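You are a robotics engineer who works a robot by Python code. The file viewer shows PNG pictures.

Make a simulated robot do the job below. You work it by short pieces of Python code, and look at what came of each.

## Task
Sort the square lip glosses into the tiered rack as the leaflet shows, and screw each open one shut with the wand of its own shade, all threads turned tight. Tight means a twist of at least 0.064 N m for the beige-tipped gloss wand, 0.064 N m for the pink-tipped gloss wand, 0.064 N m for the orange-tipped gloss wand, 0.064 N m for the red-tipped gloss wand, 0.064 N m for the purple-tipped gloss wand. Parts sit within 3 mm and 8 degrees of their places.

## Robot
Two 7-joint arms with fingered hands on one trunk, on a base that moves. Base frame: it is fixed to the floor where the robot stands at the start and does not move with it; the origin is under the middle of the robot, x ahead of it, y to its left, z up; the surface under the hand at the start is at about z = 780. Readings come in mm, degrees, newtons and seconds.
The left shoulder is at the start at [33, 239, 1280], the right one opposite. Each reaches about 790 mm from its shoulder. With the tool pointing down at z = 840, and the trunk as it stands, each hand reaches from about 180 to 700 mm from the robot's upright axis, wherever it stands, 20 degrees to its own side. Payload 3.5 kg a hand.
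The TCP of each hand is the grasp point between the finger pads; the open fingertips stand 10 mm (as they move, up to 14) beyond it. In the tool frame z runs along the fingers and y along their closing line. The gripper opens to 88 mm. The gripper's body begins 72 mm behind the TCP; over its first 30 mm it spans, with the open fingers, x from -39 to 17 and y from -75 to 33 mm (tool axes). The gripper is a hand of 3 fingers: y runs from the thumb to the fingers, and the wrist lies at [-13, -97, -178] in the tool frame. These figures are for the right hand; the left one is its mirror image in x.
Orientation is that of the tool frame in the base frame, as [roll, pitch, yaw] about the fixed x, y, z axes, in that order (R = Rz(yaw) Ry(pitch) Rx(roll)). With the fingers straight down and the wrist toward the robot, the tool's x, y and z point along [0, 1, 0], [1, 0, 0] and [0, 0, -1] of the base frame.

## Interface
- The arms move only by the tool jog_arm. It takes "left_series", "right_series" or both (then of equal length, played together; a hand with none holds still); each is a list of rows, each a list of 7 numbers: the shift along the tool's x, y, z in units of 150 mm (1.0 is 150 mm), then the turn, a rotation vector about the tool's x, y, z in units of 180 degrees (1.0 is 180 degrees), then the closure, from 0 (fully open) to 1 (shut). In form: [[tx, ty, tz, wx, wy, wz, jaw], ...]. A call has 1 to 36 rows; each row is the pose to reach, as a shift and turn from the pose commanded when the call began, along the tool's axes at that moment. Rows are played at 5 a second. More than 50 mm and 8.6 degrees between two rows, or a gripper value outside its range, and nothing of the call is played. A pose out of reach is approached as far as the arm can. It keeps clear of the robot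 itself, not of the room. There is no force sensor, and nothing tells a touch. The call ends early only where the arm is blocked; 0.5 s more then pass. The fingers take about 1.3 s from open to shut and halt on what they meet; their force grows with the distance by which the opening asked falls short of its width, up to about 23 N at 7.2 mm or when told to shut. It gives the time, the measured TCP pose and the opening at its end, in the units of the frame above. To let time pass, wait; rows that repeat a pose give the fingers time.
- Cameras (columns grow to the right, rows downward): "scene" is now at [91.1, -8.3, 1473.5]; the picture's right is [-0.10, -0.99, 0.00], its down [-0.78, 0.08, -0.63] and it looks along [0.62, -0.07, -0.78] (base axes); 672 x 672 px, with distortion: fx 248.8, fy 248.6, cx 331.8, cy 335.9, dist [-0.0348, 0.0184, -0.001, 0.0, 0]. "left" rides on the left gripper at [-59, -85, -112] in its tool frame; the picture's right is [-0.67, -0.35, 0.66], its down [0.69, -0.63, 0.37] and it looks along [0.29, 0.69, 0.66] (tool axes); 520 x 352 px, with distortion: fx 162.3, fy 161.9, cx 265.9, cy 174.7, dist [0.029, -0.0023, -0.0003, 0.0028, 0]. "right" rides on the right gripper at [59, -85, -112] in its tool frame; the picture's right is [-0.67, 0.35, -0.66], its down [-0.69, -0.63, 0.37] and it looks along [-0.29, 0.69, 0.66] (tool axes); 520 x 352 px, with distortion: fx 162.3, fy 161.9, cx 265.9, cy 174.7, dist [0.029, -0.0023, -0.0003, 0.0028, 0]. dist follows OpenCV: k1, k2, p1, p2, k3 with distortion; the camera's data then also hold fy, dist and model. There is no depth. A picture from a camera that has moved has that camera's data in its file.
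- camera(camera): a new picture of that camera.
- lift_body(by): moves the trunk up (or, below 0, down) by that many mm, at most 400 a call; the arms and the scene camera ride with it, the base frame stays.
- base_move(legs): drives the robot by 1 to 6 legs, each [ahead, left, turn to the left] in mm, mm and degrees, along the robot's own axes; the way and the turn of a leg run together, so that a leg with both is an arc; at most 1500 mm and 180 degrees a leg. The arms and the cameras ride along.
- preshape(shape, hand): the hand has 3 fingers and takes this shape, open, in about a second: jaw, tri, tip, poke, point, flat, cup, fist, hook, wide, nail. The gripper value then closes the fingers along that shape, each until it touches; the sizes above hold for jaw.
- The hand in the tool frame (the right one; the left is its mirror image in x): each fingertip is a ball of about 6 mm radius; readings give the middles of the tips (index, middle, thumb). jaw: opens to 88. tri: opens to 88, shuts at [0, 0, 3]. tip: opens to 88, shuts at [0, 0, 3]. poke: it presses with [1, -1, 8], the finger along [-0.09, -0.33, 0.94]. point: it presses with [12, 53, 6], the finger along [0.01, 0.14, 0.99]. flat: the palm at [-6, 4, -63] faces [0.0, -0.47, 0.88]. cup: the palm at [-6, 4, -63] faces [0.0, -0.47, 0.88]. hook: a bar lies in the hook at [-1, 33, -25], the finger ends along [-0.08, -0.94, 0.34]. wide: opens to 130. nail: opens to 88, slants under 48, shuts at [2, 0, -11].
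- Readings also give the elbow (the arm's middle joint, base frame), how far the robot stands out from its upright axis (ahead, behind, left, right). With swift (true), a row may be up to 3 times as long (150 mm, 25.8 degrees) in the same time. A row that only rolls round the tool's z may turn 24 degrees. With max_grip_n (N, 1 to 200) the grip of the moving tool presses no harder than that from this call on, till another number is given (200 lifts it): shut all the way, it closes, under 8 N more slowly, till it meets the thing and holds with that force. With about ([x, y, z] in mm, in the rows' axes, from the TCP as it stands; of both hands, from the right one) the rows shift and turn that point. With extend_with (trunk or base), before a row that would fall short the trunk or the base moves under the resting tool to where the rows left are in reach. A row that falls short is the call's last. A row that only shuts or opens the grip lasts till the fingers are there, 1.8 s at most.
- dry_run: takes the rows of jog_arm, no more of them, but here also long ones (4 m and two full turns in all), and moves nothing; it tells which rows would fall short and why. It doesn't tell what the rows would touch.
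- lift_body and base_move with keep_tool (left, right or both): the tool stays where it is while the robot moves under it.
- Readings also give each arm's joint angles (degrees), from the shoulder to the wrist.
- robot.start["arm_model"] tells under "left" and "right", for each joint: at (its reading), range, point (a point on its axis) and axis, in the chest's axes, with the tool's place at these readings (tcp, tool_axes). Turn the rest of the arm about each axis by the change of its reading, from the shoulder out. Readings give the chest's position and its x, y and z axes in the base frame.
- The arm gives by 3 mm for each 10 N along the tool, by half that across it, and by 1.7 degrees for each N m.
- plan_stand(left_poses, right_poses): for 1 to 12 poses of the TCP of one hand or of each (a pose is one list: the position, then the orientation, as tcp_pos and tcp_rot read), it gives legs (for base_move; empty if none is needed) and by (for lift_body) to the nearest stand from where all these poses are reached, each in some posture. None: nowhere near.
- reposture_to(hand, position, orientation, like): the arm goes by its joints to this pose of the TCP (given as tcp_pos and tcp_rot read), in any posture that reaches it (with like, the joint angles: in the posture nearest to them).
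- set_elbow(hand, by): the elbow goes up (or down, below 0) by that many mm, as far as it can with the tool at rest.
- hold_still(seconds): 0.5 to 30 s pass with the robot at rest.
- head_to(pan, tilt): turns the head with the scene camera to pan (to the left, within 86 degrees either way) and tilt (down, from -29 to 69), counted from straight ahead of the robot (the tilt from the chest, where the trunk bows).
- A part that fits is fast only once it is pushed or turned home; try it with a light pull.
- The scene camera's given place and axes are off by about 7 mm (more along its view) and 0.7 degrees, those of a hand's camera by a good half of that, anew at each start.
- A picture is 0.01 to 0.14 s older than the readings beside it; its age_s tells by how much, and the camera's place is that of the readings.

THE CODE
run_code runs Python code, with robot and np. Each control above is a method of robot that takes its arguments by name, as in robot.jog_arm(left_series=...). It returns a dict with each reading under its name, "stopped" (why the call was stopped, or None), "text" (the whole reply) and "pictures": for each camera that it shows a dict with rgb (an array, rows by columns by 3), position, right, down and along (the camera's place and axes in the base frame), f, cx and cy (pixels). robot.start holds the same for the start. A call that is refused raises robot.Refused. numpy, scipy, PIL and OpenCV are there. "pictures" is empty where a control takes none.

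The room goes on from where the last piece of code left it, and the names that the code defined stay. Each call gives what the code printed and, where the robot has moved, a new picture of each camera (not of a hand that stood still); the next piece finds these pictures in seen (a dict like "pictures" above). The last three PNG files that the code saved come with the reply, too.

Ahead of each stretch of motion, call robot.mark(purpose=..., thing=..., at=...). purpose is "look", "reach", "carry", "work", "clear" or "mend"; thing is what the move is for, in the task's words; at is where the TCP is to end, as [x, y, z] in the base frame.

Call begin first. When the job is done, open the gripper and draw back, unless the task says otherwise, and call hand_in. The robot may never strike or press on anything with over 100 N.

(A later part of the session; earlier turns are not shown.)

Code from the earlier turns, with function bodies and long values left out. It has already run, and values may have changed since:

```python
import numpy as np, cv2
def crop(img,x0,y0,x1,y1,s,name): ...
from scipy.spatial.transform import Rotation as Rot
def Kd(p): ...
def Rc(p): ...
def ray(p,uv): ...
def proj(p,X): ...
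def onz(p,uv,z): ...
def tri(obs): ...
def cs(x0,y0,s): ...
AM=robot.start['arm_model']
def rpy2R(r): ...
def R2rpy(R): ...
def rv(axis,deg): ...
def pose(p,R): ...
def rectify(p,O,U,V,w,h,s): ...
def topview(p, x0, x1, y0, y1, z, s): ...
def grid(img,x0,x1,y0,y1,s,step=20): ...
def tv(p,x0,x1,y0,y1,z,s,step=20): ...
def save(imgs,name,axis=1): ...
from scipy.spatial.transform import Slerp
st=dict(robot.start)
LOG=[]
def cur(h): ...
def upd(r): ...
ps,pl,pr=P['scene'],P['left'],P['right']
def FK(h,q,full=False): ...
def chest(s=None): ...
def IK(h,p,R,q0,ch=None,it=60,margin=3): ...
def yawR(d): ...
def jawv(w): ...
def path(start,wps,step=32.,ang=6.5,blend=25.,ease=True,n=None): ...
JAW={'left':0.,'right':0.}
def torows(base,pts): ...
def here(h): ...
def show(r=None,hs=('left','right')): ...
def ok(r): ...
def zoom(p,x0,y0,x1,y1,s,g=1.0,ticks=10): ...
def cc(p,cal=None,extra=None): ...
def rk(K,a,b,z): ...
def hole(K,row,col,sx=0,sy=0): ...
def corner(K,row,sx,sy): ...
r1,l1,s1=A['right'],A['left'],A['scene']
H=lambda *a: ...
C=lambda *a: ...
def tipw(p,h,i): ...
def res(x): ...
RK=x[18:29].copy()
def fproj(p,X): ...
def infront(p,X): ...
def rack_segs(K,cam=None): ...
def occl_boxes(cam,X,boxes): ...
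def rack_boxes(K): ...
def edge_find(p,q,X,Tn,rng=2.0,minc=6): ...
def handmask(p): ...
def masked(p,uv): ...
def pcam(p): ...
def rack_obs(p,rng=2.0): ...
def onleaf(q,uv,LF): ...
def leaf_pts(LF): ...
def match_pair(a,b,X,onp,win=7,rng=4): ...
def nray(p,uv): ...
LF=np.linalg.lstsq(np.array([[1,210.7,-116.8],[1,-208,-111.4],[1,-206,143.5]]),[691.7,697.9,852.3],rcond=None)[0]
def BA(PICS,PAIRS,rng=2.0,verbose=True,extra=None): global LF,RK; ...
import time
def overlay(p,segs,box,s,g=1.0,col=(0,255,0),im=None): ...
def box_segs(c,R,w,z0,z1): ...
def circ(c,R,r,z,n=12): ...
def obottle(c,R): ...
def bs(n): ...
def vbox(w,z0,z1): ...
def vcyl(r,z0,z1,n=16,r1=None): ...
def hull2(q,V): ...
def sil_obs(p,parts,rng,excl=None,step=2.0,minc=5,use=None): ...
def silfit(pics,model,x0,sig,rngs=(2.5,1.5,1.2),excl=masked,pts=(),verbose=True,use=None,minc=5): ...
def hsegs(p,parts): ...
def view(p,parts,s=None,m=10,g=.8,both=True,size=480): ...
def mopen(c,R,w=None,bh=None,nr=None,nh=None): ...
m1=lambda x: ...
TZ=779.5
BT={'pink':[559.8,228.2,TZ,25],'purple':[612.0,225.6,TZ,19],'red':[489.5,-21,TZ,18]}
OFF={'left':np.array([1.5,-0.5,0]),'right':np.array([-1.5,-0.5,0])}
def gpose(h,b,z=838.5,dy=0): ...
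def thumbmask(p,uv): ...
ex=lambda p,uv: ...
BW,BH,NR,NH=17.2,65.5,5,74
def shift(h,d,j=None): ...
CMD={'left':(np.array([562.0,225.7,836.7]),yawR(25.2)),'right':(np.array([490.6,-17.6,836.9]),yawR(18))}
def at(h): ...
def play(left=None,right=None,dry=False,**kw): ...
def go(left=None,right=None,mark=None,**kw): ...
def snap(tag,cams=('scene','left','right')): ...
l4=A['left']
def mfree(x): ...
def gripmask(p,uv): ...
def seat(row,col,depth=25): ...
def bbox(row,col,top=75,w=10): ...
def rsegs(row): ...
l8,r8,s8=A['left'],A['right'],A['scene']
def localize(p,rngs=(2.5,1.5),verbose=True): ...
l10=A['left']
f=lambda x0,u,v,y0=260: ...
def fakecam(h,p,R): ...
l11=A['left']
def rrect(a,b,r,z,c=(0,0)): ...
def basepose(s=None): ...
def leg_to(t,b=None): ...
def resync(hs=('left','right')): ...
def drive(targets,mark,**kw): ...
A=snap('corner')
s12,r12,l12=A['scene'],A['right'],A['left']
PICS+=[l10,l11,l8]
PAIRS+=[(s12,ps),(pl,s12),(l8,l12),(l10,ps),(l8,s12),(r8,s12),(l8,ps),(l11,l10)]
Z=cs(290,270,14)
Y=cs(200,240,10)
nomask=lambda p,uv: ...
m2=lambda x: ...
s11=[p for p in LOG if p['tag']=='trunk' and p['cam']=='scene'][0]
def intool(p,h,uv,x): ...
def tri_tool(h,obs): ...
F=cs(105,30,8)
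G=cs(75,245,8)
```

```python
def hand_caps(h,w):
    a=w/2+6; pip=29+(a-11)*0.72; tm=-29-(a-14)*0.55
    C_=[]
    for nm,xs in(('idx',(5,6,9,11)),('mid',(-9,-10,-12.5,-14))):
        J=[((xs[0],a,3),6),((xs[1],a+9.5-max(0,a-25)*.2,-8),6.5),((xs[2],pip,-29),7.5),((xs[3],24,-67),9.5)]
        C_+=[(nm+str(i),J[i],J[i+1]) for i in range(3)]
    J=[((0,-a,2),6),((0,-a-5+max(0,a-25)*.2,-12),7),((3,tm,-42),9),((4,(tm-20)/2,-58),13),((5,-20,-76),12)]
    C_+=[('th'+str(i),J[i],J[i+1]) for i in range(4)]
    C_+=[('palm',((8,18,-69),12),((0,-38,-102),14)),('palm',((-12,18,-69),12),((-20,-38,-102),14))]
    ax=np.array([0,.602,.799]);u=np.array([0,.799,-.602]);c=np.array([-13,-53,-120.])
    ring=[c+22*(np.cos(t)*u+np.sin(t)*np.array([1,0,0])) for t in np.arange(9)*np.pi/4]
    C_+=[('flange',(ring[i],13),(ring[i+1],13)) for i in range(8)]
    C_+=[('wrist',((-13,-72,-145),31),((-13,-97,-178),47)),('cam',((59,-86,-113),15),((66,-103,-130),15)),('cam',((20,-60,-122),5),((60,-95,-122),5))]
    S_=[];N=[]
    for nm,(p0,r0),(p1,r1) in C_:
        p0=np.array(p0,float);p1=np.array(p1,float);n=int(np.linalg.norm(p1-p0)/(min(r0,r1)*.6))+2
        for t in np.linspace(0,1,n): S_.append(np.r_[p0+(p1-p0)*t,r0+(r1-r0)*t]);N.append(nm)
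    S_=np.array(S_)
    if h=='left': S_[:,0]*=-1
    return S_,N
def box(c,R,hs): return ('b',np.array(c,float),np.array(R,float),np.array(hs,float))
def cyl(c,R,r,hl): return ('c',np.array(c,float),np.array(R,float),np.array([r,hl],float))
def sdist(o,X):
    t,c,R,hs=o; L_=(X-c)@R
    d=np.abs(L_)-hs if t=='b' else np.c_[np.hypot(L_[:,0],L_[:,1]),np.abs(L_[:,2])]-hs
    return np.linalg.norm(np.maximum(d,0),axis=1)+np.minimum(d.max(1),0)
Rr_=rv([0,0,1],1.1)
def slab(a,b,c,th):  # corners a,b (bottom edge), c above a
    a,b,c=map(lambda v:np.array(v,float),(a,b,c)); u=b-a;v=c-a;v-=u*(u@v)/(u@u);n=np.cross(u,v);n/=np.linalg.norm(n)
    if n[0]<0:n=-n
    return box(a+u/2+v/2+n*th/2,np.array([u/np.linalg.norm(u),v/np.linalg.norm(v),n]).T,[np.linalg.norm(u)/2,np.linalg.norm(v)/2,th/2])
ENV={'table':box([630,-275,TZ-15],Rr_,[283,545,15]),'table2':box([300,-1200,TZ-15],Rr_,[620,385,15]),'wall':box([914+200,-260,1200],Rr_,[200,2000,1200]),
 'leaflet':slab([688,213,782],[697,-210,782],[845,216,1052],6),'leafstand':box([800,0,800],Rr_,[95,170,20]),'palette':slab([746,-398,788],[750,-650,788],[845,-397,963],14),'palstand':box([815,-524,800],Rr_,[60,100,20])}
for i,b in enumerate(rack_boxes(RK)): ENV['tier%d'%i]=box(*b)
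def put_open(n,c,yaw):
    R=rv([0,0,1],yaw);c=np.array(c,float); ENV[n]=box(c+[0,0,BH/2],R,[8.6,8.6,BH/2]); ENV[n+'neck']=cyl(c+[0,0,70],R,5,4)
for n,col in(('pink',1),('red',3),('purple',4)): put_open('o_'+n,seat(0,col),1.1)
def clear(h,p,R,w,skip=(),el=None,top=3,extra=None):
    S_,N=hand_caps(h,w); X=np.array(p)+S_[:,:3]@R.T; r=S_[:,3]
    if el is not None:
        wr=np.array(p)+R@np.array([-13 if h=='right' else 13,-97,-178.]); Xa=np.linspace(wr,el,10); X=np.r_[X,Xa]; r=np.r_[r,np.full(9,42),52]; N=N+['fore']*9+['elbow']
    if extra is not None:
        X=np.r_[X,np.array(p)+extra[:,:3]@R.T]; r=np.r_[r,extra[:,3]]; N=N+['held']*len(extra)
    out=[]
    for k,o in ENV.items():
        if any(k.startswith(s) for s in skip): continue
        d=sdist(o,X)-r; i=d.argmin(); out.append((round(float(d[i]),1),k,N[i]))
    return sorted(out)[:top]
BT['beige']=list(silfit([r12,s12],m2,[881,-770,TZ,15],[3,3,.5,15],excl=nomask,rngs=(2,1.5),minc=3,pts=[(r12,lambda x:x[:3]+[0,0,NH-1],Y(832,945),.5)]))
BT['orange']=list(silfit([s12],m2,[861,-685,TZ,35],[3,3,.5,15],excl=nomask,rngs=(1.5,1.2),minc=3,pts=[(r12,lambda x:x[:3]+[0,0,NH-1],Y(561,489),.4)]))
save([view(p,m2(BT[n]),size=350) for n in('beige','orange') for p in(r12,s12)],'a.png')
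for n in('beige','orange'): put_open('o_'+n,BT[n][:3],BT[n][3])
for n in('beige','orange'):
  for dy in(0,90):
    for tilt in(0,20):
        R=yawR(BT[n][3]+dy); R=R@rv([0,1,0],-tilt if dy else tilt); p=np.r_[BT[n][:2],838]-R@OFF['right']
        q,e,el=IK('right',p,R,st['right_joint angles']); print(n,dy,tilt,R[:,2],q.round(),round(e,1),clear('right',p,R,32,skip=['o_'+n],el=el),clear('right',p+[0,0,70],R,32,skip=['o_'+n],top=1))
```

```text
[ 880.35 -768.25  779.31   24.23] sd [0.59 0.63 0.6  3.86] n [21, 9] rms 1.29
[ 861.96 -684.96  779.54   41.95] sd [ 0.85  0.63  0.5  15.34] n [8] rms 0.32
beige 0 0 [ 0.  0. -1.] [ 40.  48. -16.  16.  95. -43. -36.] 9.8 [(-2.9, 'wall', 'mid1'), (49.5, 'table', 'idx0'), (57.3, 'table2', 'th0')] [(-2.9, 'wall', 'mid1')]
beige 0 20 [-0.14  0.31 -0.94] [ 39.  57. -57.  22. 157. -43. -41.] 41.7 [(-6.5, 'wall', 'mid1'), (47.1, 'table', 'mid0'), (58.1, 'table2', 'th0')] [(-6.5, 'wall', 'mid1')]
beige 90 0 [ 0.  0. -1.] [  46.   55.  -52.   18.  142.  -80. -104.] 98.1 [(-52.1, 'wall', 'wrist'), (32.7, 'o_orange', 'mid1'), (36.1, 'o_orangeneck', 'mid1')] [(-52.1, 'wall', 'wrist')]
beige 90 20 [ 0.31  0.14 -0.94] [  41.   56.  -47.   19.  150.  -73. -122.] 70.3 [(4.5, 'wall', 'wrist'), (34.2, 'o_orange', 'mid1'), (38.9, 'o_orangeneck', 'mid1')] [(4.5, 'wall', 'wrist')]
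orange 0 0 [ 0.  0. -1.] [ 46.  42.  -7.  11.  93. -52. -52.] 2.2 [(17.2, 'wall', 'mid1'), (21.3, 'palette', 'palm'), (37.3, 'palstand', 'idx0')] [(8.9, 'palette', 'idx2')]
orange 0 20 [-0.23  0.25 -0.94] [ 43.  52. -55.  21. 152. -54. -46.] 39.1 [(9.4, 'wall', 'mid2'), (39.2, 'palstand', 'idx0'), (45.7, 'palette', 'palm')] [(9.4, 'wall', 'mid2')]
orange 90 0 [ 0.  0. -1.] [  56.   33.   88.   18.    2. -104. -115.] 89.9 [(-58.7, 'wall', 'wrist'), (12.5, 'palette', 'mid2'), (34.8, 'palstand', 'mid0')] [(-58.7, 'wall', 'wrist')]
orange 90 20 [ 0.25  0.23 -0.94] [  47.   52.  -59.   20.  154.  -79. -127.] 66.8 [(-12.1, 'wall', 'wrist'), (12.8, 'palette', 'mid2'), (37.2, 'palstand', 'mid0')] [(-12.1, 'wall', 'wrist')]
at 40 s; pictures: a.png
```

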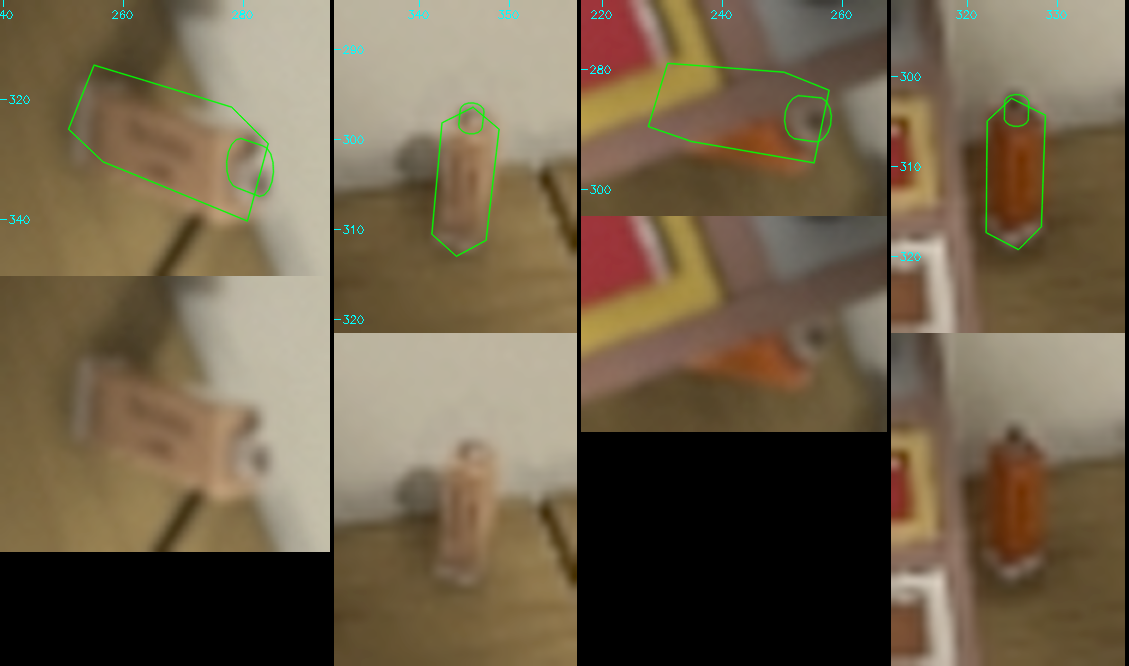

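```python
BT['orange']=[861.8,-684.8,TZ,40]
Rp=path(at('right'),[(np.array([850,-715,1050]),yawR(40),jawv(34))])
print([clear('right',p,R,40,top=1) for p,R,j in Rp[::2]], [clear('right',Rp[-1][0]-[0,0,z],Rp[-1][1],34,top=1) for z in(40,80,130)])
go(right=Rp,mark=('reach','open orange gloss',[861,-685,838]))
r=upd(robot.lift_body(by=-130,keep_tool='left')); resync(); print(r['text']); A=snap('overorange'); r13,s13=A['right'],A['scene']
save([view(r13,m2(BT[n]),size=500,m=15) for n in('orange','beige')],'a.png')
```

```text
[[(44.7, 'palette', 'mid0')], [(53.1, 'palette', 'mid0')], [(41.3, 'wall', 'mid1')], [(28.5, 'wall', 'mid1')]] [[(28.0, 'wall', 'mid1')], [(28.0, 'wall', 'mid1')], [(28.0, 'wall', 'mid1')]]
right [ 850.3 -717.1 1050.8] err [ 0.3 -2.1  0.8] [-0.06  0.08  0.  ] w 34.2 t 41.6
t: 44.2
left_tcp_pos: [348.6, -102.2, 1032.3]
left_tcp_rot: [178.8, 7.8, 21.6]
left_grip_width: 39.4
left_shape: jaw
left_fingertips: [[-5.3, 26.2, 3.0], [8.8, 25.9, 2.5], [-0.3, -25.5, 2.6]]
left_joint angles: [51.5, 59.2, -13.3, 105.3, 160.3, -129.5, 5.4]
left_elbow: [97.2, 18.3, 1058.8]
right_tcp_pos: [851.6, -716.1, 919.5]
right_tcp_rot: [-179.9, 0.1, 130.0]
right_grip_width: 34.2
right_shape: jaw
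right_fingertips: [[5.1, 23.0, 4.0], [-9.0, 23.2, 2.7], [0.5, -23.7, 2.1]]
right_joint angles: [22.9, 74.8, -1.6, 76.0, 103.4, -73.3, 3.5]
right_elbow: [510.0, -884.2, 1067.8]
trunk travel left (down, up): [-220.0, 235.0]
robot x, y, heading: [121.6, -508.0, 31.4]
stands out: [573.0, 240.0, 539.0, 636.0]
chest position: [134.4, -500.8, 1141.4]
chest axes: [[0.8442, 0.5148, -0.1495], [-0.5205, 0.8538, 0.0007], [0.128, 0.0772, 0.9888]]
head pan, tilt: [-45.1, 48.9]
at 44 s; pictures: scene, right, a.png
```

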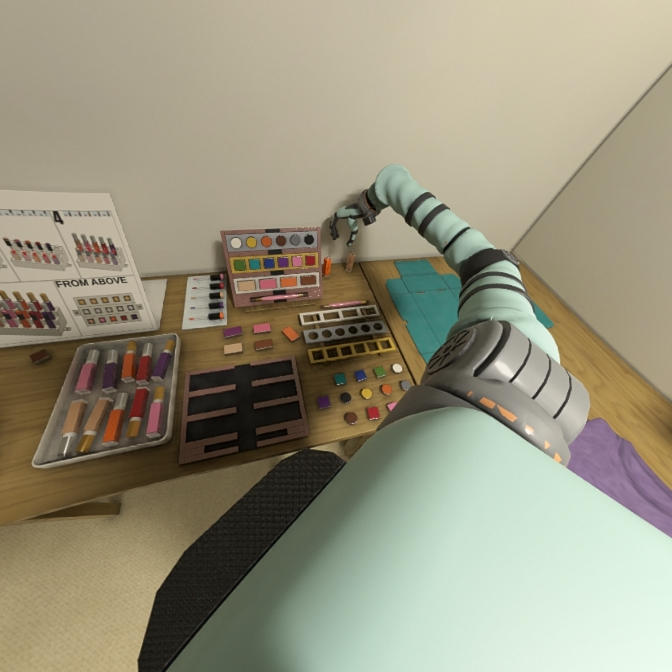

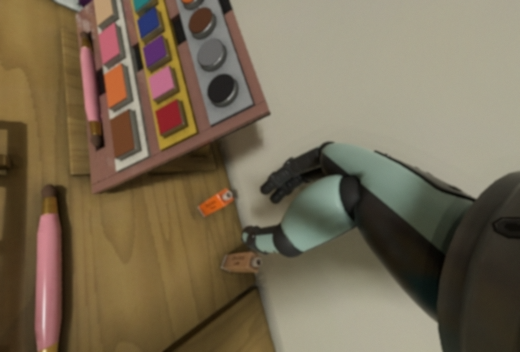

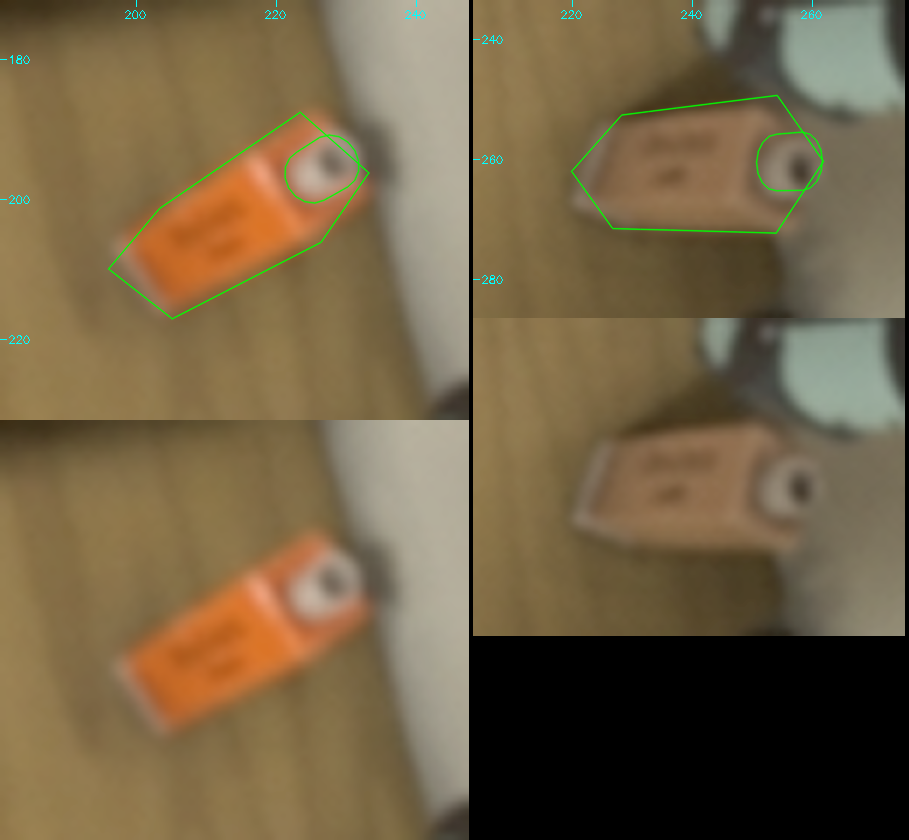

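```python
for n,uv in(('beige',[[225.2,253.6],[220.3,267.2]]),('orange',[[197.2,205.8],[203.5,216.2]])):
    X=onz(pcam(r13),uv,TZ); d=X[0]-X[1]; print(n,X,np.degrees(np.arctan2(-d[0],d[1])))
BT['beige']=list(silfit([r13,r12],m2,[880.5,-769,TZ,5],[3,3,.5,10],excl=lambda p,uv:(uv[:,1]<252)&(uv[:,0]>243),rngs=(2,1.5),minc=3))
BT['orange']=list(silfit([r13],m2,[861.8,-684.8,TZ,25],[3,3,.5,10],excl=nomask,rngs=(2,1.5),minc=3))
save([view(r13,m2(BT[n]),size=500,m=15) for n in('orange','beige')],'a.png')
print('shadow/wall',onz(pcam(r13),[[227,172],[243,228],[262,295],[274,350]],TZ))
for n in('beige','orange'): put_open('o_'+n,BT[n][:3],BT[n][3])
for tx,ty in((0,0),(0,8),(5,10)):
    R=yawR(BT['orange'][3])@rv([0,1,0],ty)@rv([1,0,0],-tx); p=np.r_[BT['orange'][:2],838]-R@OFF['right']
    print(tx,ty,R[:,2],clear('right',p,R,32,skip=['o_orange']),clear('right',p+[0,0,25],R,32,skip=['o_orange'],top=1),clear('right',p+[0,-10,45],R,32,skip=['o_orange'],top=1))
```

```text
beige [[ 879.41 -756.27  779.5 ]
 [ 867.89 -770.32  779.5 ]] -39.341950042459345
orange [[ 852.5  -677.99  779.5 ]
 [ 858.63 -695.14  779.5 ]] 19.65186725040459
[ 879.97 -768.24  779.53    3.1 ] sd [0.55 0.27 0.42 2.03] n [30, 20] rms 1.09
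[ 862.4  -683.99  779.54   27.48] sd [0.5  0.23 0.5  1.3 ] n [36] rms 0.59
shadow/wall [[ 917.76 -624.86  779.5 ]
 [ 921.02 -729.71  779.5 ]
 [ 924.35 -834.04  779.5 ]
 [ 920.81 -901.4   779.5 ]]
0 0 [ 0.  0. -1.] [(13.8, 'wall', 'mid1'), (21.5, 'palette', 'palm'), (41.2, 'palstand', 'idx0')] [(13.8, 'wall', 'mid1')] [(14.0, 'wall', 'mid1')]
0 8 [-0.06  0.12 -0.99] [(12.0, 'wall', 'mid1'), (32.1, 'palette', 'palm'), (41.5, 'palstand', 'idx0')] [(12.0, 'wall', 'mid1')] [(12.2, 'wall', 'mid1')]
5 10 [-0.    0.19 -0.98] [(13.8, 'wall', 'mid1'), (34.4, 'palette', 'palm'), (42.5, 'palstand', 'idx0')] [(13.8, 'wall', 'mid1')] [(14.0, 'wall', 'mid1')]
at 44 s; pictures: a.png
```

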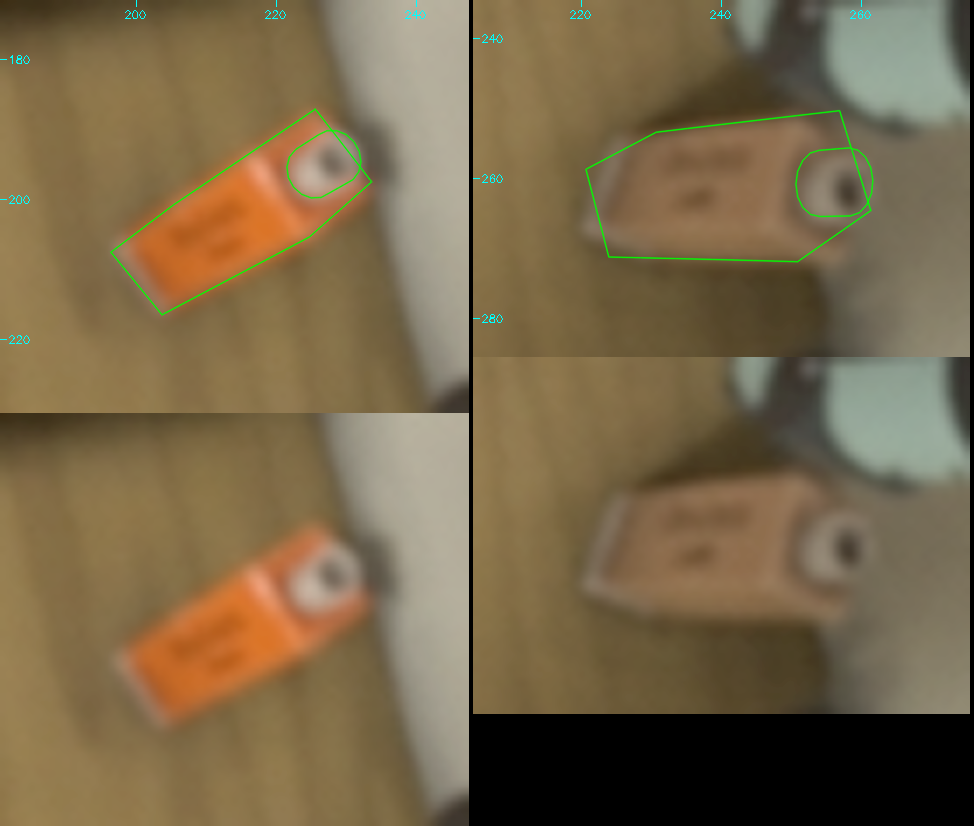

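```python
BT['beige']=list(silfit([r13,r12],m2,[880,-769,TZ,-35],[3,3,.5,10],excl=lambda p,uv:(uv[:,1]<252)&(uv[:,0]>243),rngs=(2,1.5),minc=3))
save([view(p,m2(BT['beige']),size=400,m=15) for p in(r13,r12)],'b.png')
BT['orange'][3]=25.5
for n in('beige','orange'): put_open('o_'+n,BT[n][:3],BT[n][3])
g,Rg=gpose('right',BT['orange'],837.5)
Rp=path(at('right'),[(g+[0,0,38],Rg,jawv(32)),(g+[0,0,8],Rg,jawv(31))],step=20,blend=10)+[(g+[0,0,2],Rg,jawv(31)),(g,Rg,jawv(31))]
print([clear('right',p,R,32,top=1)[0] for p,R,j in Rp])
go(right=Rp,mark=('reach','open orange gloss')); A=snap('atorange',('right',)); r14=A['right']
x=silfit([r14],m2,BT['orange'],[3,3,.2,3],excl=thumbmask); p,R=cur('right'); print('in tool',R.T@(np.r_[x[:2],835]-p)); save(view(r14,m2(x),m=25),'a.png')
```

```text
[ 878.48 -768.74  779.6   -39.31] sd [0.4  0.22 0.44 1.46] n [37, 26] rms 0.94
[(25.6, 'wall', 'mid1'), (22.0, 'wall', 'mid1'), (18.3, 'palette', 'idx2'), (14.7, 'palette', 'palm'), (13.3, 'o_orangeneck', 'th0'), (7.5, 'o_orange', 'th0'), (6.9, 'o_orange', 'th0'), (6.9, 'o_orange', 'th0'), (6.9, 'o_orange', 'th0')]
right [ 860.5 -682.5  837.1] err [-1.71 -0.08 -0.4 ] [0.27 0.13 0.1 ] w 31.3 t 46.5
[ 863.77 -684.52  779.57   23.48] sd [0.27 0.15 0.21 1.78] n [28] rms 0.39
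in tool [-3.24  2.07  2.08]
at 46 s; pictures: scene, right, b.png, a.png
```

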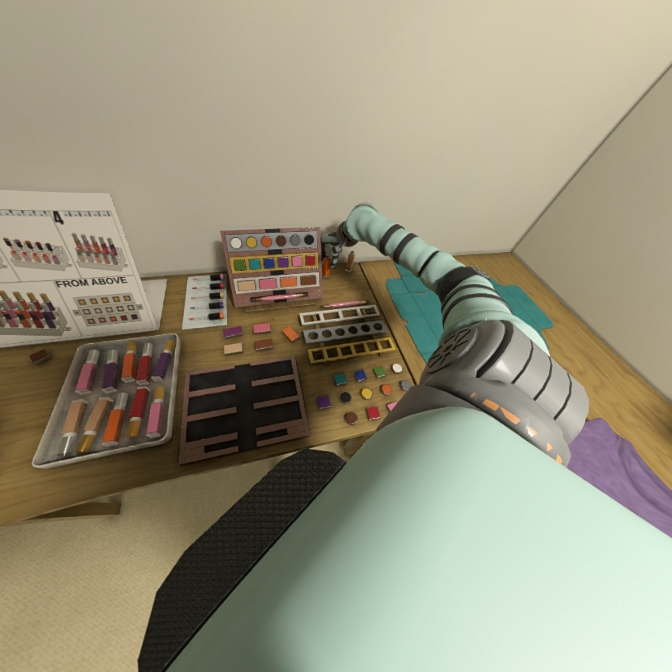

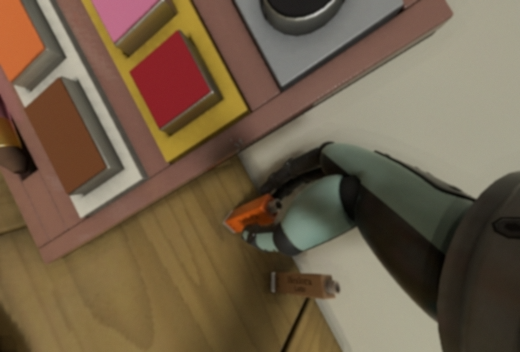

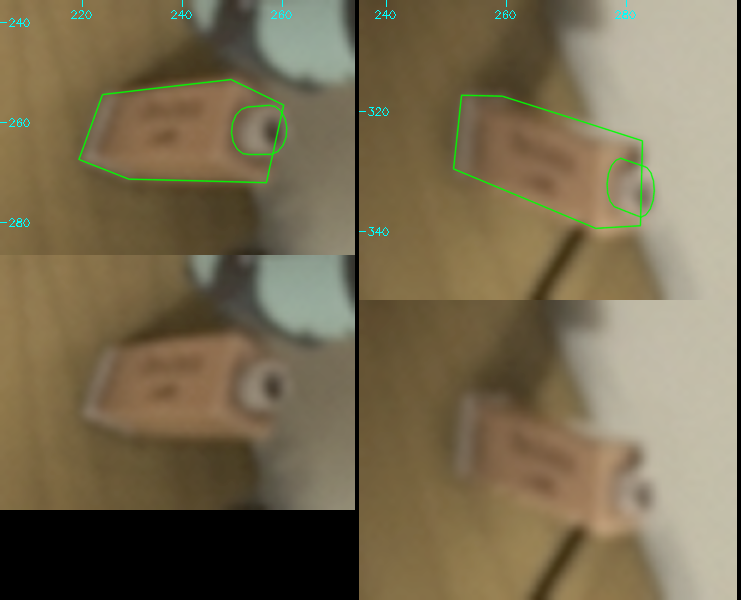

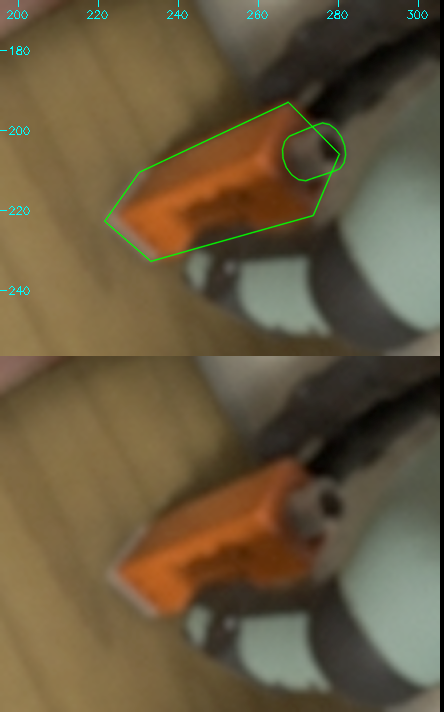

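```python
def nudge(h,d,j=None):
    p,R=CMD[h]; return (p+R@np.array(d,float),R,JAW[h] if j is None else j)
a=nudge('right',[-1.2,2.0,0],jawv(24))
go(right=[a,a[:2]+(1.,)],mark=('reach','open orange gloss')); print(st['right_fingertips']); r15=snap('orangeheld',('right',))['right']
BT['beige']=list(silfit([r13,r14,r15],m2,BT['beige'],[3,3,.5,10],excl=lambda p,uv:(uv[:,1]<252)&(uv[:,0]>243),rngs=(2,1.5),minc=3))
# batch kinematics
def rod(a,t):
    K=np.array([[0,-a[2],a[1]],[a[2],0,-a[0]],[-a[1],a[0],0]]); return np.eye(3)+np.sin(t)[:,None,None]*K+(1-np.cos(t))[:,None,None]*(K@K)
def FKb(h,Q):
    m=AM[h];n=len(Q);R=np.tile(np.eye(3),(n,1,1));t=np.zeros((n,3));pts=[];axs=[]
    for i in range(7):
        p=np.array(m['point'][i]);a=np.array(m['axis'][i]);a=a/np.linalg.norm(a)
        pts.append(R@p+t);axs.append(R@a);Ri=rod(a,np.radians(Q[:,i]-m['at'][i]))
        t=t+np.einsum('nij,nj->ni',R,p-Ri@p);R=R@Ri
    T=np.array(m['tool_axes']).T;u,_,vt=np.linalg.svd(T)
    return R@np.array(m['tcp'])+t,R@(u@vt),np.stack(pts,1),np.stack(axs,1)
def IKb(h,Pc,Rc_,Q,it=25,margin=6,pull=0.15):
    lo,hi=np.array(AM[h]['range']).T; lo=lo+margin;hi=hi-margin; Q=np.clip(np.array(Q,float),lo,hi); mid=(lo+hi)/2;half=(hi-lo)/2
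    for k in range(it):
        t,Rt,pts,axs=FKb(h,Q); e=np.c_[Pc-t,200*Rot.from_matrix(Rc_@Rt.transpose(0,2,1)).as_rotvec()]
        J=np.concatenate([np.cross(axs,t[:,None]-pts),200*axs],2).transpose(0,2,1); w=np.ones(Q.shape)
        u=(Q-mid)/half; g=-np.radians(40)*pull*np.sign(u)*np.clip(np.abs(u)-.55,0,None)*(k<it-4); g[:,1]+=np.radians(np.clip(20-Q[:,1],-5,15))*pull*(k<it-4)
        for _ in range(2):
            Jw=J*w[:,None]; e2=e-np.einsum('nij,nj->ni',J,g*w)
            dq=np.degrees(g*w+w*np.einsum('nij,ni->nj',Jw,np.linalg.solve(Jw@Jw.transpose(0,2,1)+60*np.eye(6),e2[...,None])[...,0]))
            w=np.where(((Q+dq>hi)&(dq>0))|((Q+dq<lo)&(dq<0)),.02,w)
        dq*=np.minimum(1,15/np.abs(dq).max(1))[:,None]; Q=np.clip(Q+dq,lo,hi)
    t,Rt,pts,axs=FKb(h,Q); e=np.c_[Pc-t,200*Rot.from_matrix(Rc_@Rt.transpose(0,2,1)).as_rotvec()]
    return Q,np.linalg.norm(e,axis=1),pts
def chest_at(b,dz=-130):
    f=-dz/130; pitch=1.9+6.7*f; fw=-15.5+30*f; Rz=rv([0,0,1],b[2]); return np.r_[b[:2],1275.6+dz*1.03]+Rz@[fw,0,0],Rz@rv([0,1,0],pitch)
def follow(h,poses,stands,q0,it=8):
    """follow poses from many stands at once -> max error, Q, elbows, wrists"""
    Cs=[chest_at(s[:3],s[3] if len(s)>3 else -130) for s in stands]; cp=np.array([c[0] for c in Cs]);cR=np.array([c[1] for c in Cs])
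    Q=np.tile(np.array(q0,float),(len(stands),1)) if np.ndim(q0)==1 else np.array(q0); E=[];QS=[];EL=[];WR=[]
    for i,(p,R,*_) in enumerate(poses):
        Q,e,pts=IKb(h,np.einsum('nji,nj->ni',cR,np.array(p)-cp),cR.transpose(0,2,1)@R,Q,it=40 if i==0 else it)
        E.append(e);QS.append(Q);EL.append(np.einsum('nij,nj->ni',cR,pts[:,3])+cp);WR.append(np.einsum('nij,nj->ni',cR,pts[:,5])+cp)
    return np.array(E),np.array(QS),np.array(EL),np.array(WR)
print(chest_at(basepose())[0],st['chest position'])
ST=[(110,-170,35),(120,-250,40),(120,-250,50),(120,-300,55),(100,-100,45),(60,-100,30),(100,-150,20)]
for col in(2,0):
    E,Q,EL,WR=follow('right',[(np.r_[hole(RK,0,col)[:2],z],yawR(1)) for z in(950,900,846)],ST,[30,10,-40,80,20,-90,60])
    for i,s in enumerate(ST): print(col,s,E[:,i].max().round(1),Q[-1,i].round(),EL[-1,i].round())
```

```text
right [ 863.8 -682.4  837.9] err [-0.73  0.25  0.4 ] [0.27 0.13 0.1 ] w 14.5 t 47.8
[[4.1, 11.8, 3.4], [-9.3, 8.7, 3.9], [0.2, -17.6, 3.8]]
[ 880.72 -769.56  779.18  -41.2 ] sd [0.32 0.24 0.31 0.71] n [34, 68, 61] rms 1.03
[ 133.98 -500.45 1141.7 ] [134.2, -500.8, 1141.4]
2 (110, -170, 35) 56.6 [  39.  -17.  -43.   90.   37. -158.  144.] [ 336. -150.  899.]
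2 (120, -250, 40) 0.0 [ 114.   -3. -111.   70.  114.  -95.  166.] [ 424.  -95. 1180.]
2 (120, -250, 50) 51.6 [  45.  -17.  -30.   82.   34. -158.  148.] [ 348. -150.  916.]
2 (120, -300, 55) 37.9 [  53.  -16.  -23.   71.   31. -151.  146.] [ 353. -156.  939.]
2 (100, -100, 45) 49.9 [  16.  -17.  -36.  116.   13. -155.  121.] [ 268. -118.  859.]
2 (60, -100, 30) 40.3 [  30.  -15.  -40.  102.   26. -151.  123.] [ 272. -130.  876.]
2 (100, -150, 20) 0.0 [ 116.   -7. -106.   82.  104.  -94.  165.] [ 418.  -94. 1186.]
0 (110, -170, 35) 23.4 [  72.  -13.  -58.   63.   69. -143.  161.] [ 402.  -75. 1004.]
0 (120, -250, 40) 10.2 [  98.  -17.  -88.   33.   92. -106.  147.] [ 374.  -88. 1097.]
0 (120, -250, 50) 12.8 [  71.  -14.  -38.   50.   47. -137.  151.] [ 379.  -82. 1004.]
0 (120, -300, 55) 0.0 [  86.  -13.  -49.   26.   57. -117.  144.] [ 359.  -85. 1066.]
0 (100, -100, 45) 53.0 [  33.  -17.  -33.   97.   27. -158.  137.] [311. -60. 885.]
0 (60, -100, 30) 33.1 [  51.  -14.  -44.   80.   44. -149.  141.] [329. -76. 930.]
0 (100, -150, 20) 30.9 [  94.  -17.  -81.   54.   84. -115.  153.] [ 395.  -89. 1085.]
at 48 s; pictures: scene, right
```

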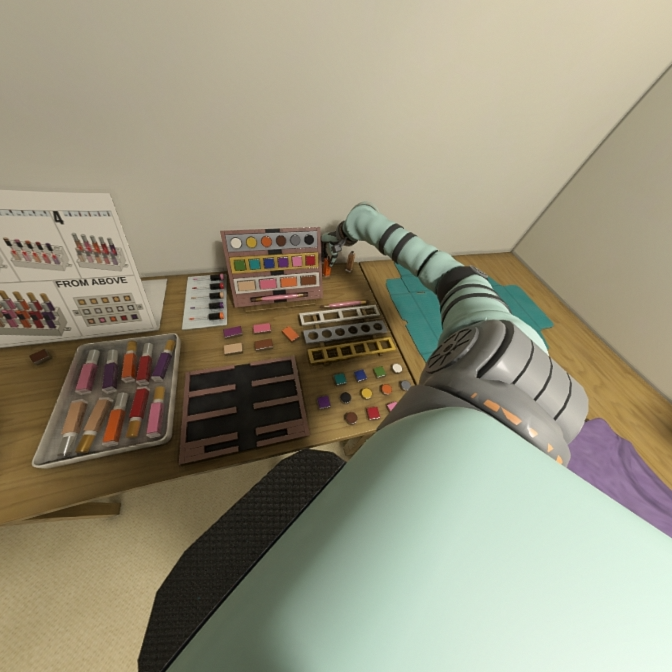

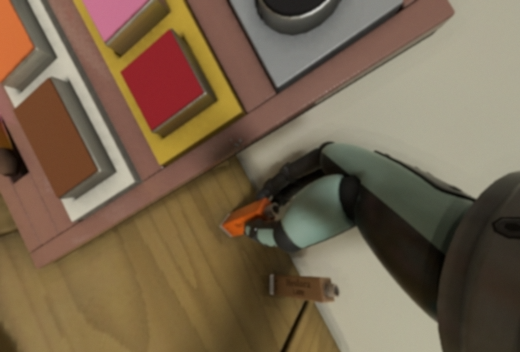

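```python
import itertools
ST=[s for s in itertools.product((0,40,80,120),(-300,-220,-150,-80,0),(-15,0,15,30,45,60))]
def colclear(s,X,r=0):
    # distance of points to trunk column / chest, rough
    dz=s[3] if len(s)>3 else -130; L_=(np.asarray(X)-np.r_[s[:2],0])@rv([0,0,1],s[2])
    d2=np.linalg.norm(np.maximum(np.abs(L_[...,:2]-[-20,0])-[100,78],0),axis=-1)-85; dzp=L_[...,2]-(1010+dz)
    d=np.where(dzp>0,np.hypot(np.maximum(d2,0),dzp),d2)
    dc=np.linalg.norm(np.maximum(np.abs(L_[...,:2]-[10,0])-[50,100],0),axis=-1)-55
    return np.minimum(d,dc)-r
for col,yaw in((2,1),(0,1),(2,91)):
    E,Q,EL,WR=follow('right',[(np.r_[hole(RK,0,col)[:2],z],yawR(yaw)) for z in(950,900,846)],ST,[30,10,-40,80,20,-90,60])
    good=[(round(np.hypot(s[0]-121,s[1]+508)),s,Q[-1,i].round().tolist(),EL[-1,i].round().tolist(),round(float(colclear(s,EL[:,i],50).min()))) for i,s in enumerate(ST) if E[:,i].max()<.5 and Q[:,i,1].min()>-10 and Q[:,i,3].min()>30 and np.abs(Q[:,i,5:]).max()<150]
    print(col,yaw); [print('  ',g) for g in sorted(good)[:7]]
```

```text
2 1
   (378, (0, -150, 15), [81.0, -6.0, -72.0, 68.0, 70.0, -119.0, 140.0], [341.0, -170.0, 1039.0], 159)
   (436, (40, -80, 0), [102.0, -9.0, -93.0, 80.0, 85.0, -101.0, 148.0], [365.0, -148.0, 1125.0], 160)
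   (445, (0, -80, 0), [96.0, -7.0, -88.0, 74.0, 79.0, -101.0, 138.0], [330.0, -162.0, 1100.0], 165)
   (514, (40, 0, -15), [95.0, -8.0, -89.0, 89.0, 76.0, -104.0, 139.0], [336.0, -163.0, 1095.0], 163)
   (522, (0, 0, -15), [96.0, -7.0, -89.0, 82.0, 74.0, -97.0, 131.0], [297.0, -163.0, 1098.0], 164)
   (522, (0, 0, 0), [90.0, 8.0, -88.0, 95.0, 77.0, -110.0, 145.0], [360.0, -160.0, 1088.0], 201)
0 1
   (223, (40, -300, 60), [69.0, -7.0, -14.0, 45.0, 22.0, -124.0, 130.0], [316.0, -92.0, 1004.0], 152)
   (241, (0, -300, 60), [70.0, -4.0, -11.0, 43.0, 18.0, -118.0, 123.0], [292.0, -92.0, 1008.0], 164)
   (378, (0, -150, 30), [76.0, -6.0, -57.0, 58.0, 60.0, -123.0, 138.0], [335.0, -91.0, 1020.0], 155)
   (445, (0, -80, 15), [87.0, -7.0, -77.0, 64.0, 74.0, -113.0, 140.0], [341.0, -88.0, 1062.0], 162)
   (514, (40, 0, 0), [102.0, -9.0, -93.0, 80.0, 85.0, -101.0, 148.0], [365.0, -68.0, 1125.0], 160)
   (522, (0, 0, 0), [97.0, -7.0, -90.0, 74.0, 80.0, -100.0, 139.0], [330.0, -80.0, 1105.0], 165)
2 91
   (208, (120, -300, 30), [81.0, -0.0, -69.0, 64.0, 71.0, -62.0, 38.0], [480.0, -248.0, 1043.0], 175)
   (208, (120, -300, 45), [64.0, 14.0, -54.0, 85.0, 61.0, -80.0, 49.0], [517.0, -234.0, 985.0], 182)
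   (208, (120, -300, 60), [44.0, 19.0, -33.0, 102.0, 56.0, -98.0, 50.0], [506.0, -219.0, 918.0], 152)
   (212, (80, -300, 30), [79.0, 0.0, -64.0, 60.0, 72.0, -63.0, 29.0], [443.0, -254.0, 1037.0], 176)
   (212, (80, -300, 45), [62.0, 15.0, -48.0, 82.0, 62.0, -80.0, 40.0], [481.0, -244.0, 978.0], 181)
   (212, (80, -300, 60), [42.0, 19.0, -26.0, 100.0, 57.0, -98.0, 42.0], [467.0, -228.0, 913.0], 150)
   (223, (40, -300, 30), [79.0, 1.0, -60.0, 53.0, 76.0, -62.0, 19.0], [406.0, -255.0, 1040.0], 178)
at 48 s; pictures: none, as the robot has not moved
```

```python
def Rhor(az,alpha=90,sgn=1):
    """tool pointing to azimuth az, alpha from straight down; sgn=+1: +x_tool on the low side"""
    a,l=np.radians(az),np.radians(alpha); z=np.array([np.cos(a)*np.sin(l),np.sin(a)*np.sin(l),-np.cos(l)]); y=sgn*np.array([-np.sin(a),np.cos(a),0]); return np.array([np.cross(y,z),y,z]).T
def lin(a,b,n): 
    sl=Slerp([0,1],Rot.from_matrix([a[1],b[1]])); return [(np.array(a[0])+(np.array(b[0])-a[0])*t,sl(t).as_matrix()) for t in np.arange(1,n+1)/n]
def chain(W,n=6):
    out=[W[0]]
    for a,b in zip(W,W[1:]): out+=lin(a,b,n)
    return out
def score(h,poses,ST,q0):
    E,Q,EL,WR=follow(h,poses,ST,q0); lo,hi=np.array(AM[h]['range']).T
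    marg=np.minimum(Q-lo,hi-Q); marg[...,3]=np.minimum(Q[...,3]-15,144-Q[...,3]); marg[...,1]+=10
    cl=np.array([min(colclear(s,EL[:,i],50).min(),colclear(s,WR[:,i],47).min(),colclear(s,(WR[:,i]+EL[:,i])/2,45).min()) for i,s in enumerate(ST)])
    return E.max(0),marg.min((0,2)),cl,EL[...,2].min(0),Q
def screw_range(h,col,ST,q0,y0):
    yaws=np.arange(0,181,15); c=np.r_[hole(RK,0,col)[:2],885]; out=[]
    for sg in(1,-1):
        E,Q,EL,WR=follow(h,[(c,yawR(y0+sg*y)) for y in yaws],ST,q0)
        cl=np.array([colclear(s,WR[:,i],47) for i,s in enumerate(ST)]).T
        okk=np.cumprod((E<1)&(Q[...,3]>15)&(cl>15),0); out.append(y0+sg*15*(okk.sum(0)-1))
    return out
t=time.time()
ST=[s for s in itertools.product((0,45,90,130),(-400,-325,-250,-175,-100,-25),(0,15,30,45,60),(-130,-220))]
far=np.array([873,-345,792.]); res_={}
for az in(0,20,35):
    S_=[]
    for col in(0,4):
        c=hole(RK,0,col)
        S_.append(score('right',chain([(far,yawR(0)),(far+[-120,60,170],yawR(0)),(np.r_[c[:2],940],Rhor(az)),(np.r_[c[:2],890],Rhor(az))],7),ST,[30,50,-15,60,70,-70,40]))
    res_[az]=S_
hi0,lo0=screw_range('left',0,ST,[30,15,-15,90,30,-100,70],0); hi4,lo4=screw_range('left',4,ST,[30,15,-15,90,30,-100,70],0)
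for az,S_ in res_.items():
    print('az',az)
    g=[(round(min(a[1][i] for a in S_)),s,'cl',round(min(a[2][i] for a in S_)),'elz',round(min(a[3][i] for a in S_)),'screw',(hi0[i],lo0[i]),(hi4[i],lo4[i])) for i,s in enumerate(ST) if max(a[0][i] for a in S_)<1]
    for x in sorted(g,key=lambda x:-x[3])[:8]: print('  ',str(x).replace('np.int64',''))
print(time.time()-t)
```

```text
az 0
   (8, (0, -400, 60, -220), 'cl', 215, 'elz', 952, 'screw', ((-15), (15)), ((105), (-30)))
   (10, (45, -400, 60, -220), 'cl', 201, 'elz', 945, 'screw', ((90), (0)), ((120), (-60)))
   (7, (0, -325, 45, -220), 'cl', 174, 'elz', 943, 'screw', ((120), (-45)), ((105), (-105)))
   (10, (45, -325, 45, -220), 'cl', 147, 'elz', 924, 'screw', ((150), (-60)), ((120), (-105)))
   (10, (0, -325, 60, -130), 'cl', 141, 'elz', 969, 'screw', ((-15), (15)), ((90), (-45)))
   (7, (0, -250, 45, -220), 'cl', 130, 'elz', 948, 'screw', ((120), (-75)), ((105), (-105)))
   (11, (0, -250, 30, -220), 'cl', 126, 'elz', 929, 'screw', ((120), (-90)), ((-15), (15)))
   (10, (90, -325, 45, -220), 'cl', 123, 'elz', 917, 'screw', ((135), (-75)), ((120), (-90)))
az 20
   (16, (0, -400, 60, -220), 'cl', 206, 'elz', 952, 'screw', ((-15), (15)), ((105), (-30)))
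   (20, (0, -400, 45, -220), 'cl', 186, 'elz', 934, 'screw', ((105), (-15)), ((90), (-75)))
   (7, (45, -400, 60, -220), 'cl', 186, 'elz', 945, 'screw', ((90), (0)), ((120), (-60)))
   (23, (0, -400, 60, -130), 'cl', 181, 'elz', 995, 'screw', ((-15), (15)), ((90), (-15)))
   (12, (45, -400, 45, -220), 'cl', 175, 'elz', 923, 'screw', ((120), (-30)), ((75), (-90)))
   (15, (0, -325, 45, -220), 'cl', 167, 'elz', 943, 'screw', ((120), (-45)), ((105), (-105)))
   (21, (45, -400, 60, -130), 'cl', 158, 'elz', 993, 'screw', ((-15), (15)), ((105), (-45)))
   (11, (90, -400, 45, -220), 'cl', 157, 'elz', 911, 'screw', ((150), (-45)), ((120), (-90)))
az 35
   (26, (0, -400, 45, -220), 'cl', 217, 'elz', 931, 'screw', ((105), (-15)), ((90), (-75)))
   (11, (0, -400, 60, -220), 'cl', 208, 'elz', 952, 'screw', ((-15), (15)), ((105), (-30)))
   (15, (45, -400, 45, -220), 'cl', 194, 'elz', 923, 'screw', ((120), (-30)), ((75), (-90)))
   (22, (0, -400, 60, -130), 'cl', 183, 'elz', 998, 'screw', ((-15), (15)), ((90), (-15)))
   (7, (45, -400, 60, -220), 'cl', 183, 'elz', 937, 'screw', ((90), (0)), ((120), (-60)))
   (11, (0, -325, 45, -220), 'cl', 176, 'elz', 938, 'screw', ((120), (-45)), ((105), (-105)))
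   (11, (90, -400, 45, -220), 'cl', 167, 'elz', 911, 'screw', ((150), (-45)), ((120), (-90)))
   (17, (45, -400, 60, -130), 'cl', 155, 'elz', 995, 'screw', ((-15), (15)), ((105), (-45)))
3.9177405834198
at 48 s; pictures: none, as the robot has not moved
```

```python
ST=[s for s in itertools.product((20,50,80,110),(-360,-320,-280,-240,-200),(25,35,45,55),(-130,-180))]
near=np.array([717,-345,792.])
hi0,lo0=screw_range('left',0,ST,[30,15,-15,90,30,-100,70],20); hi4,lo4=screw_range('left',4,ST,[30,15,-15,90,30,-100,70],20)
top=score('right',[(np.r_[hole(RK,0,0)[:2],z],yawR(1)) for z in(950,900,846)],ST,[30,10,-40,80,20,-90,60])
top2=score('right',[(np.r_[hole(RK,0,2)[:2],z],yawR(1)) for z in(950,900,846)],ST,[30,10,-40,80,20,-90,60])
for az in(10,25):
    S_=[score('right',chain([(far,yawR(0)),(far+[-120,60,170],yawR(0)),(np.r_[hole(RK,0,col)[:2],940],Rhor(az)),(np.r_[hole(RK,0,col)[:2],890],Rhor(az))],7),ST,[30,50,-15,60,70,-70,40]) for col in(0,4)]
    print('az',az)
    g=[(round(min(a[1][i] for a in S_)),s,'cl',round(min(a[2][i] for a in S_)),'elz',round(min(a[3][i] for a in S_)),'screw',int(hi0[i]),int(lo0[i]),int(hi4[i]),int(lo4[i]),'top',round(top[0][i]),round(top[1][i]),round(top2[0][i]),round(top2[1][i])) for i,s in enumerate(ST) if max(a[0][i] for a in S_)<1 and hi0[i]-lo0[i]>=165 and hi4[i]-lo4[i]>=165]
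    for x in sorted(g,key=lambda x:-x[0]-x[3]/10)[:12]: print('  ',x)
```

```text
az 10
   (19, (20, -320, 45, -180), 'cl', 133, 'elz', 956, 'screw', 125, -55, 65, -115, 'top', 27, 5, 0, 17)
   (21, (20, -280, 35, -180), 'cl', 106, 'elz', 940, 'screw', 155, -100, 50, -115, 'top', 31, 13, 0, 22)
   (21, (50, -320, 45, -130), 'cl', 99, 'elz', 962, 'screw', 140, -55, 95, -130, 'top', 40, 8, 0, 18)
   (18, (20, -280, 45, -130), 'cl', 92, 'elz', 959, 'screw', 125, -55, 80, -115, 'top', 11, -4, 0, 12)
   (17, (50, -280, 35, -180), 'cl', 85, 'elz', 939, 'screw', 125, -100, 50, -115, 'top', 29, 14, 0, 18)
   (9, (50, -360, 45, -180), 'cl', 140, 'elz', 947, 'screw', 140, -40, 65, -100, 'top', 58, 13, 0, 12)
   (12, (20, -280, 45, -180), 'cl', 108, 'elz', 954, 'screw', 140, -70, 110, -115, 'top', 0, 8, 18, 6)
   (13, (20, -240, 35, -180), 'cl', 87, 'elz', 937, 'screw', 110, -100, 50, -115, 'top', 0, 8, 0, 16)
   (10, (50, -320, 45, -180), 'cl', 114, 'elz', 950, 'screw', 140, -70, 65, -115, 'top', 27, 9, 0, 15)
   (17, (50, -240, 35, -130), 'cl', 43, 'elz', 948, 'screw', 110, -115, 65, -130, 'top', 16, 9, 9, 8)
   (14, (50, -280, 45, -130), 'cl', 71, 'elz', 962, 'screw', 140, -70, 80, -130, 'top', 9, -2, 6, 6)
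   (12, (80, -320, 45, -130), 'cl', 78, 'elz', 956, 'screw', 155, -70, 80, -115, 'top', 41, 11, 0, 11)
az 25
   (21, (20, -320, 35, -180), 'cl', 136, 'elz', 938, 'screw', 155, -70, 110, -115, 'top', 76, 24, 0, 8)
   (21, (50, -360, 45, -130), 'cl', 128, 'elz', 960, 'screw', 125, -40, 95, -100, 'top', 99, 25, 9, -2)
   (19, (50, -360, 45, -180), 'cl', 141, 'elz', 947, 'screw', 140, -40, 65, -100, 'top', 58, 13, 0, 12)
   (21, (50, -320, 35, -180), 'cl', 114, 'elz', 932, 'screw', 170, -100, 110, -100, 'top', 88, 28, 0, 13)
   (21, (80, -360, 45, -130), 'cl', 107, 'elz', 952, 'screw', 140, -40, 95, -115, 'top', 109, 24, 10, 5)
   (18, (50, -320, 45, -130), 'cl', 100, 'elz', 965, 'screw', 140, -55, 95, -130, 'top', 40, 8, 0, 18)
   (18, (50, -320, 35, -130), 'cl', 98, 'elz', 954, 'screw', 155, -85, 95, -130, 'top', 136, 24, 15, 8)
   (20, (50, -280, 35, -130), 'cl', 76, 'elz', 953, 'screw', 155, -100, 80, -130, 'top', 44, 16, 0, 19)
   (16, (20, -280, 35, -180), 'cl', 115, 'elz', 937, 'screw', 155, -100, 50, -115, 'top', 31, 13, 0, 22)
   (14, (20, -320, 45, -180), 'cl', 134, 'elz', 955, 'screw', 125, -55, 65, -115, 'top', 27, 5, 0, 17)
   (12, (50, -320, 45, -180), 'cl', 115, 'elz', 950, 'screw', 140, -70, 65, -115, 'top', 27, 9, 0, 15)
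   (14, (20, -280, 45, -130), 'cl', 93, 'elz', 971, 'screw', 125, -55, 80, -115, 'top', 11, -4, 0, 12)
at 48 s; pictures: none, as the robot has not moved
```

```python
def pclear(h,pts,w,skip=(),extra=None,step=1):
    c=[clear(h,p,R,w if j>.9 else 88*(1-j),skip=skip,top=1,extra=extra)[0] for p,R,j in pts[::step]]; i=int(np.argmin([x[0] for x in c])); return i*step,c[i]
def relpose(p,R,b_from,b_to):
    """pose that, ridden from stand b_from to b_to, ends at (p,R)"""
    D=rv([0,0,1],b_from[2]-b_to[2]); return np.r_[b_from[:2],0]+D@(np.array(p)-np.r_[b_to[:2],0]),D@R
HELD=np.array([[-2,-2,z,11] for z in(10,25,40,50)],float)
del ENV['o_orange'],ENV['o_orangeneck']
R1s=np.array([20,-285,43.]); cp_,cR_=relpose(np.r_[hole(RK,0,2)[:2],965],yawR(1),basepose(),R1s)
p0,R0=CMD['right']
Rp=path(at('right'),[(p0+[0,0,22],R0,1),(p0+[-40,-22,55],R0,1),(np.array([730,-690,935]),yawR(20),1),(cp_,cR_,1)],step=40,blend=30)
print(len(Rp),pclear('right',Rp,15,extra=HELD,skip=['table']))
go(right=Rp,mark=('carry','open orange gloss',np.r_[hole(RK,0,2)[:2],846])); show()
r=drive([R1s],('carry','open orange gloss',np.r_[hole(RK,0,2)[:2],846])); show(); A=snap('R1')
```

```text
23 (0, (16.8, 'wall', 'mid1'))
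right [ 576.1 -180.7  964.2] err [-2.15 -1.13 -0.8 ] [ 0.39 -0.07  0.  ] w 12.3 t 53.6
left [348.1, -100.6, 1031.4] [178.7, 7.7, 21.4] w 39.4 q [51.4, 59.1, -13.3, 105.4, 160.2, -129.5, 5.4] el [95.9, 16.4, 1057.5]
right [576.1, -180.7, 964.2] [-180.0, -0.4, 79.4] w 12.3 q [98.3, 13.1, -72.4, 67.9, 102.8, -132.8, 160.6] el [527.3, -463.6, 1145.7]
t 53.6 chest [132.9, -499.0, 1142.0] base [121.6, -507.9, 31.4] stopped None
legs [[ 53.9 239.4  11.6]] -> [16.8, -286.0, 42.8] None
left [160.2, 160.6, 1030.4] [178.7, 7.8, 33.0] w 39.4 q [51.5, 59.1, -13.4, 105.4, 160.2, -129.4, 5.4] el [-107.5, 225.1, 1056.6]
right [400.5, 126.9, 966.4] [-179.9, -0.3, 90.9] w 12.2 q [98.3, 13.1, -72.4, 67.8, 102.8, -132.8, 160.5] el [406.1, -160.1, 1146.4]
t 56.0 chest [29.7, -274.6, 1142.6] base [16.8, -286.0, 42.8] stopped None
at 56 s; pictures: scene, right, left
```

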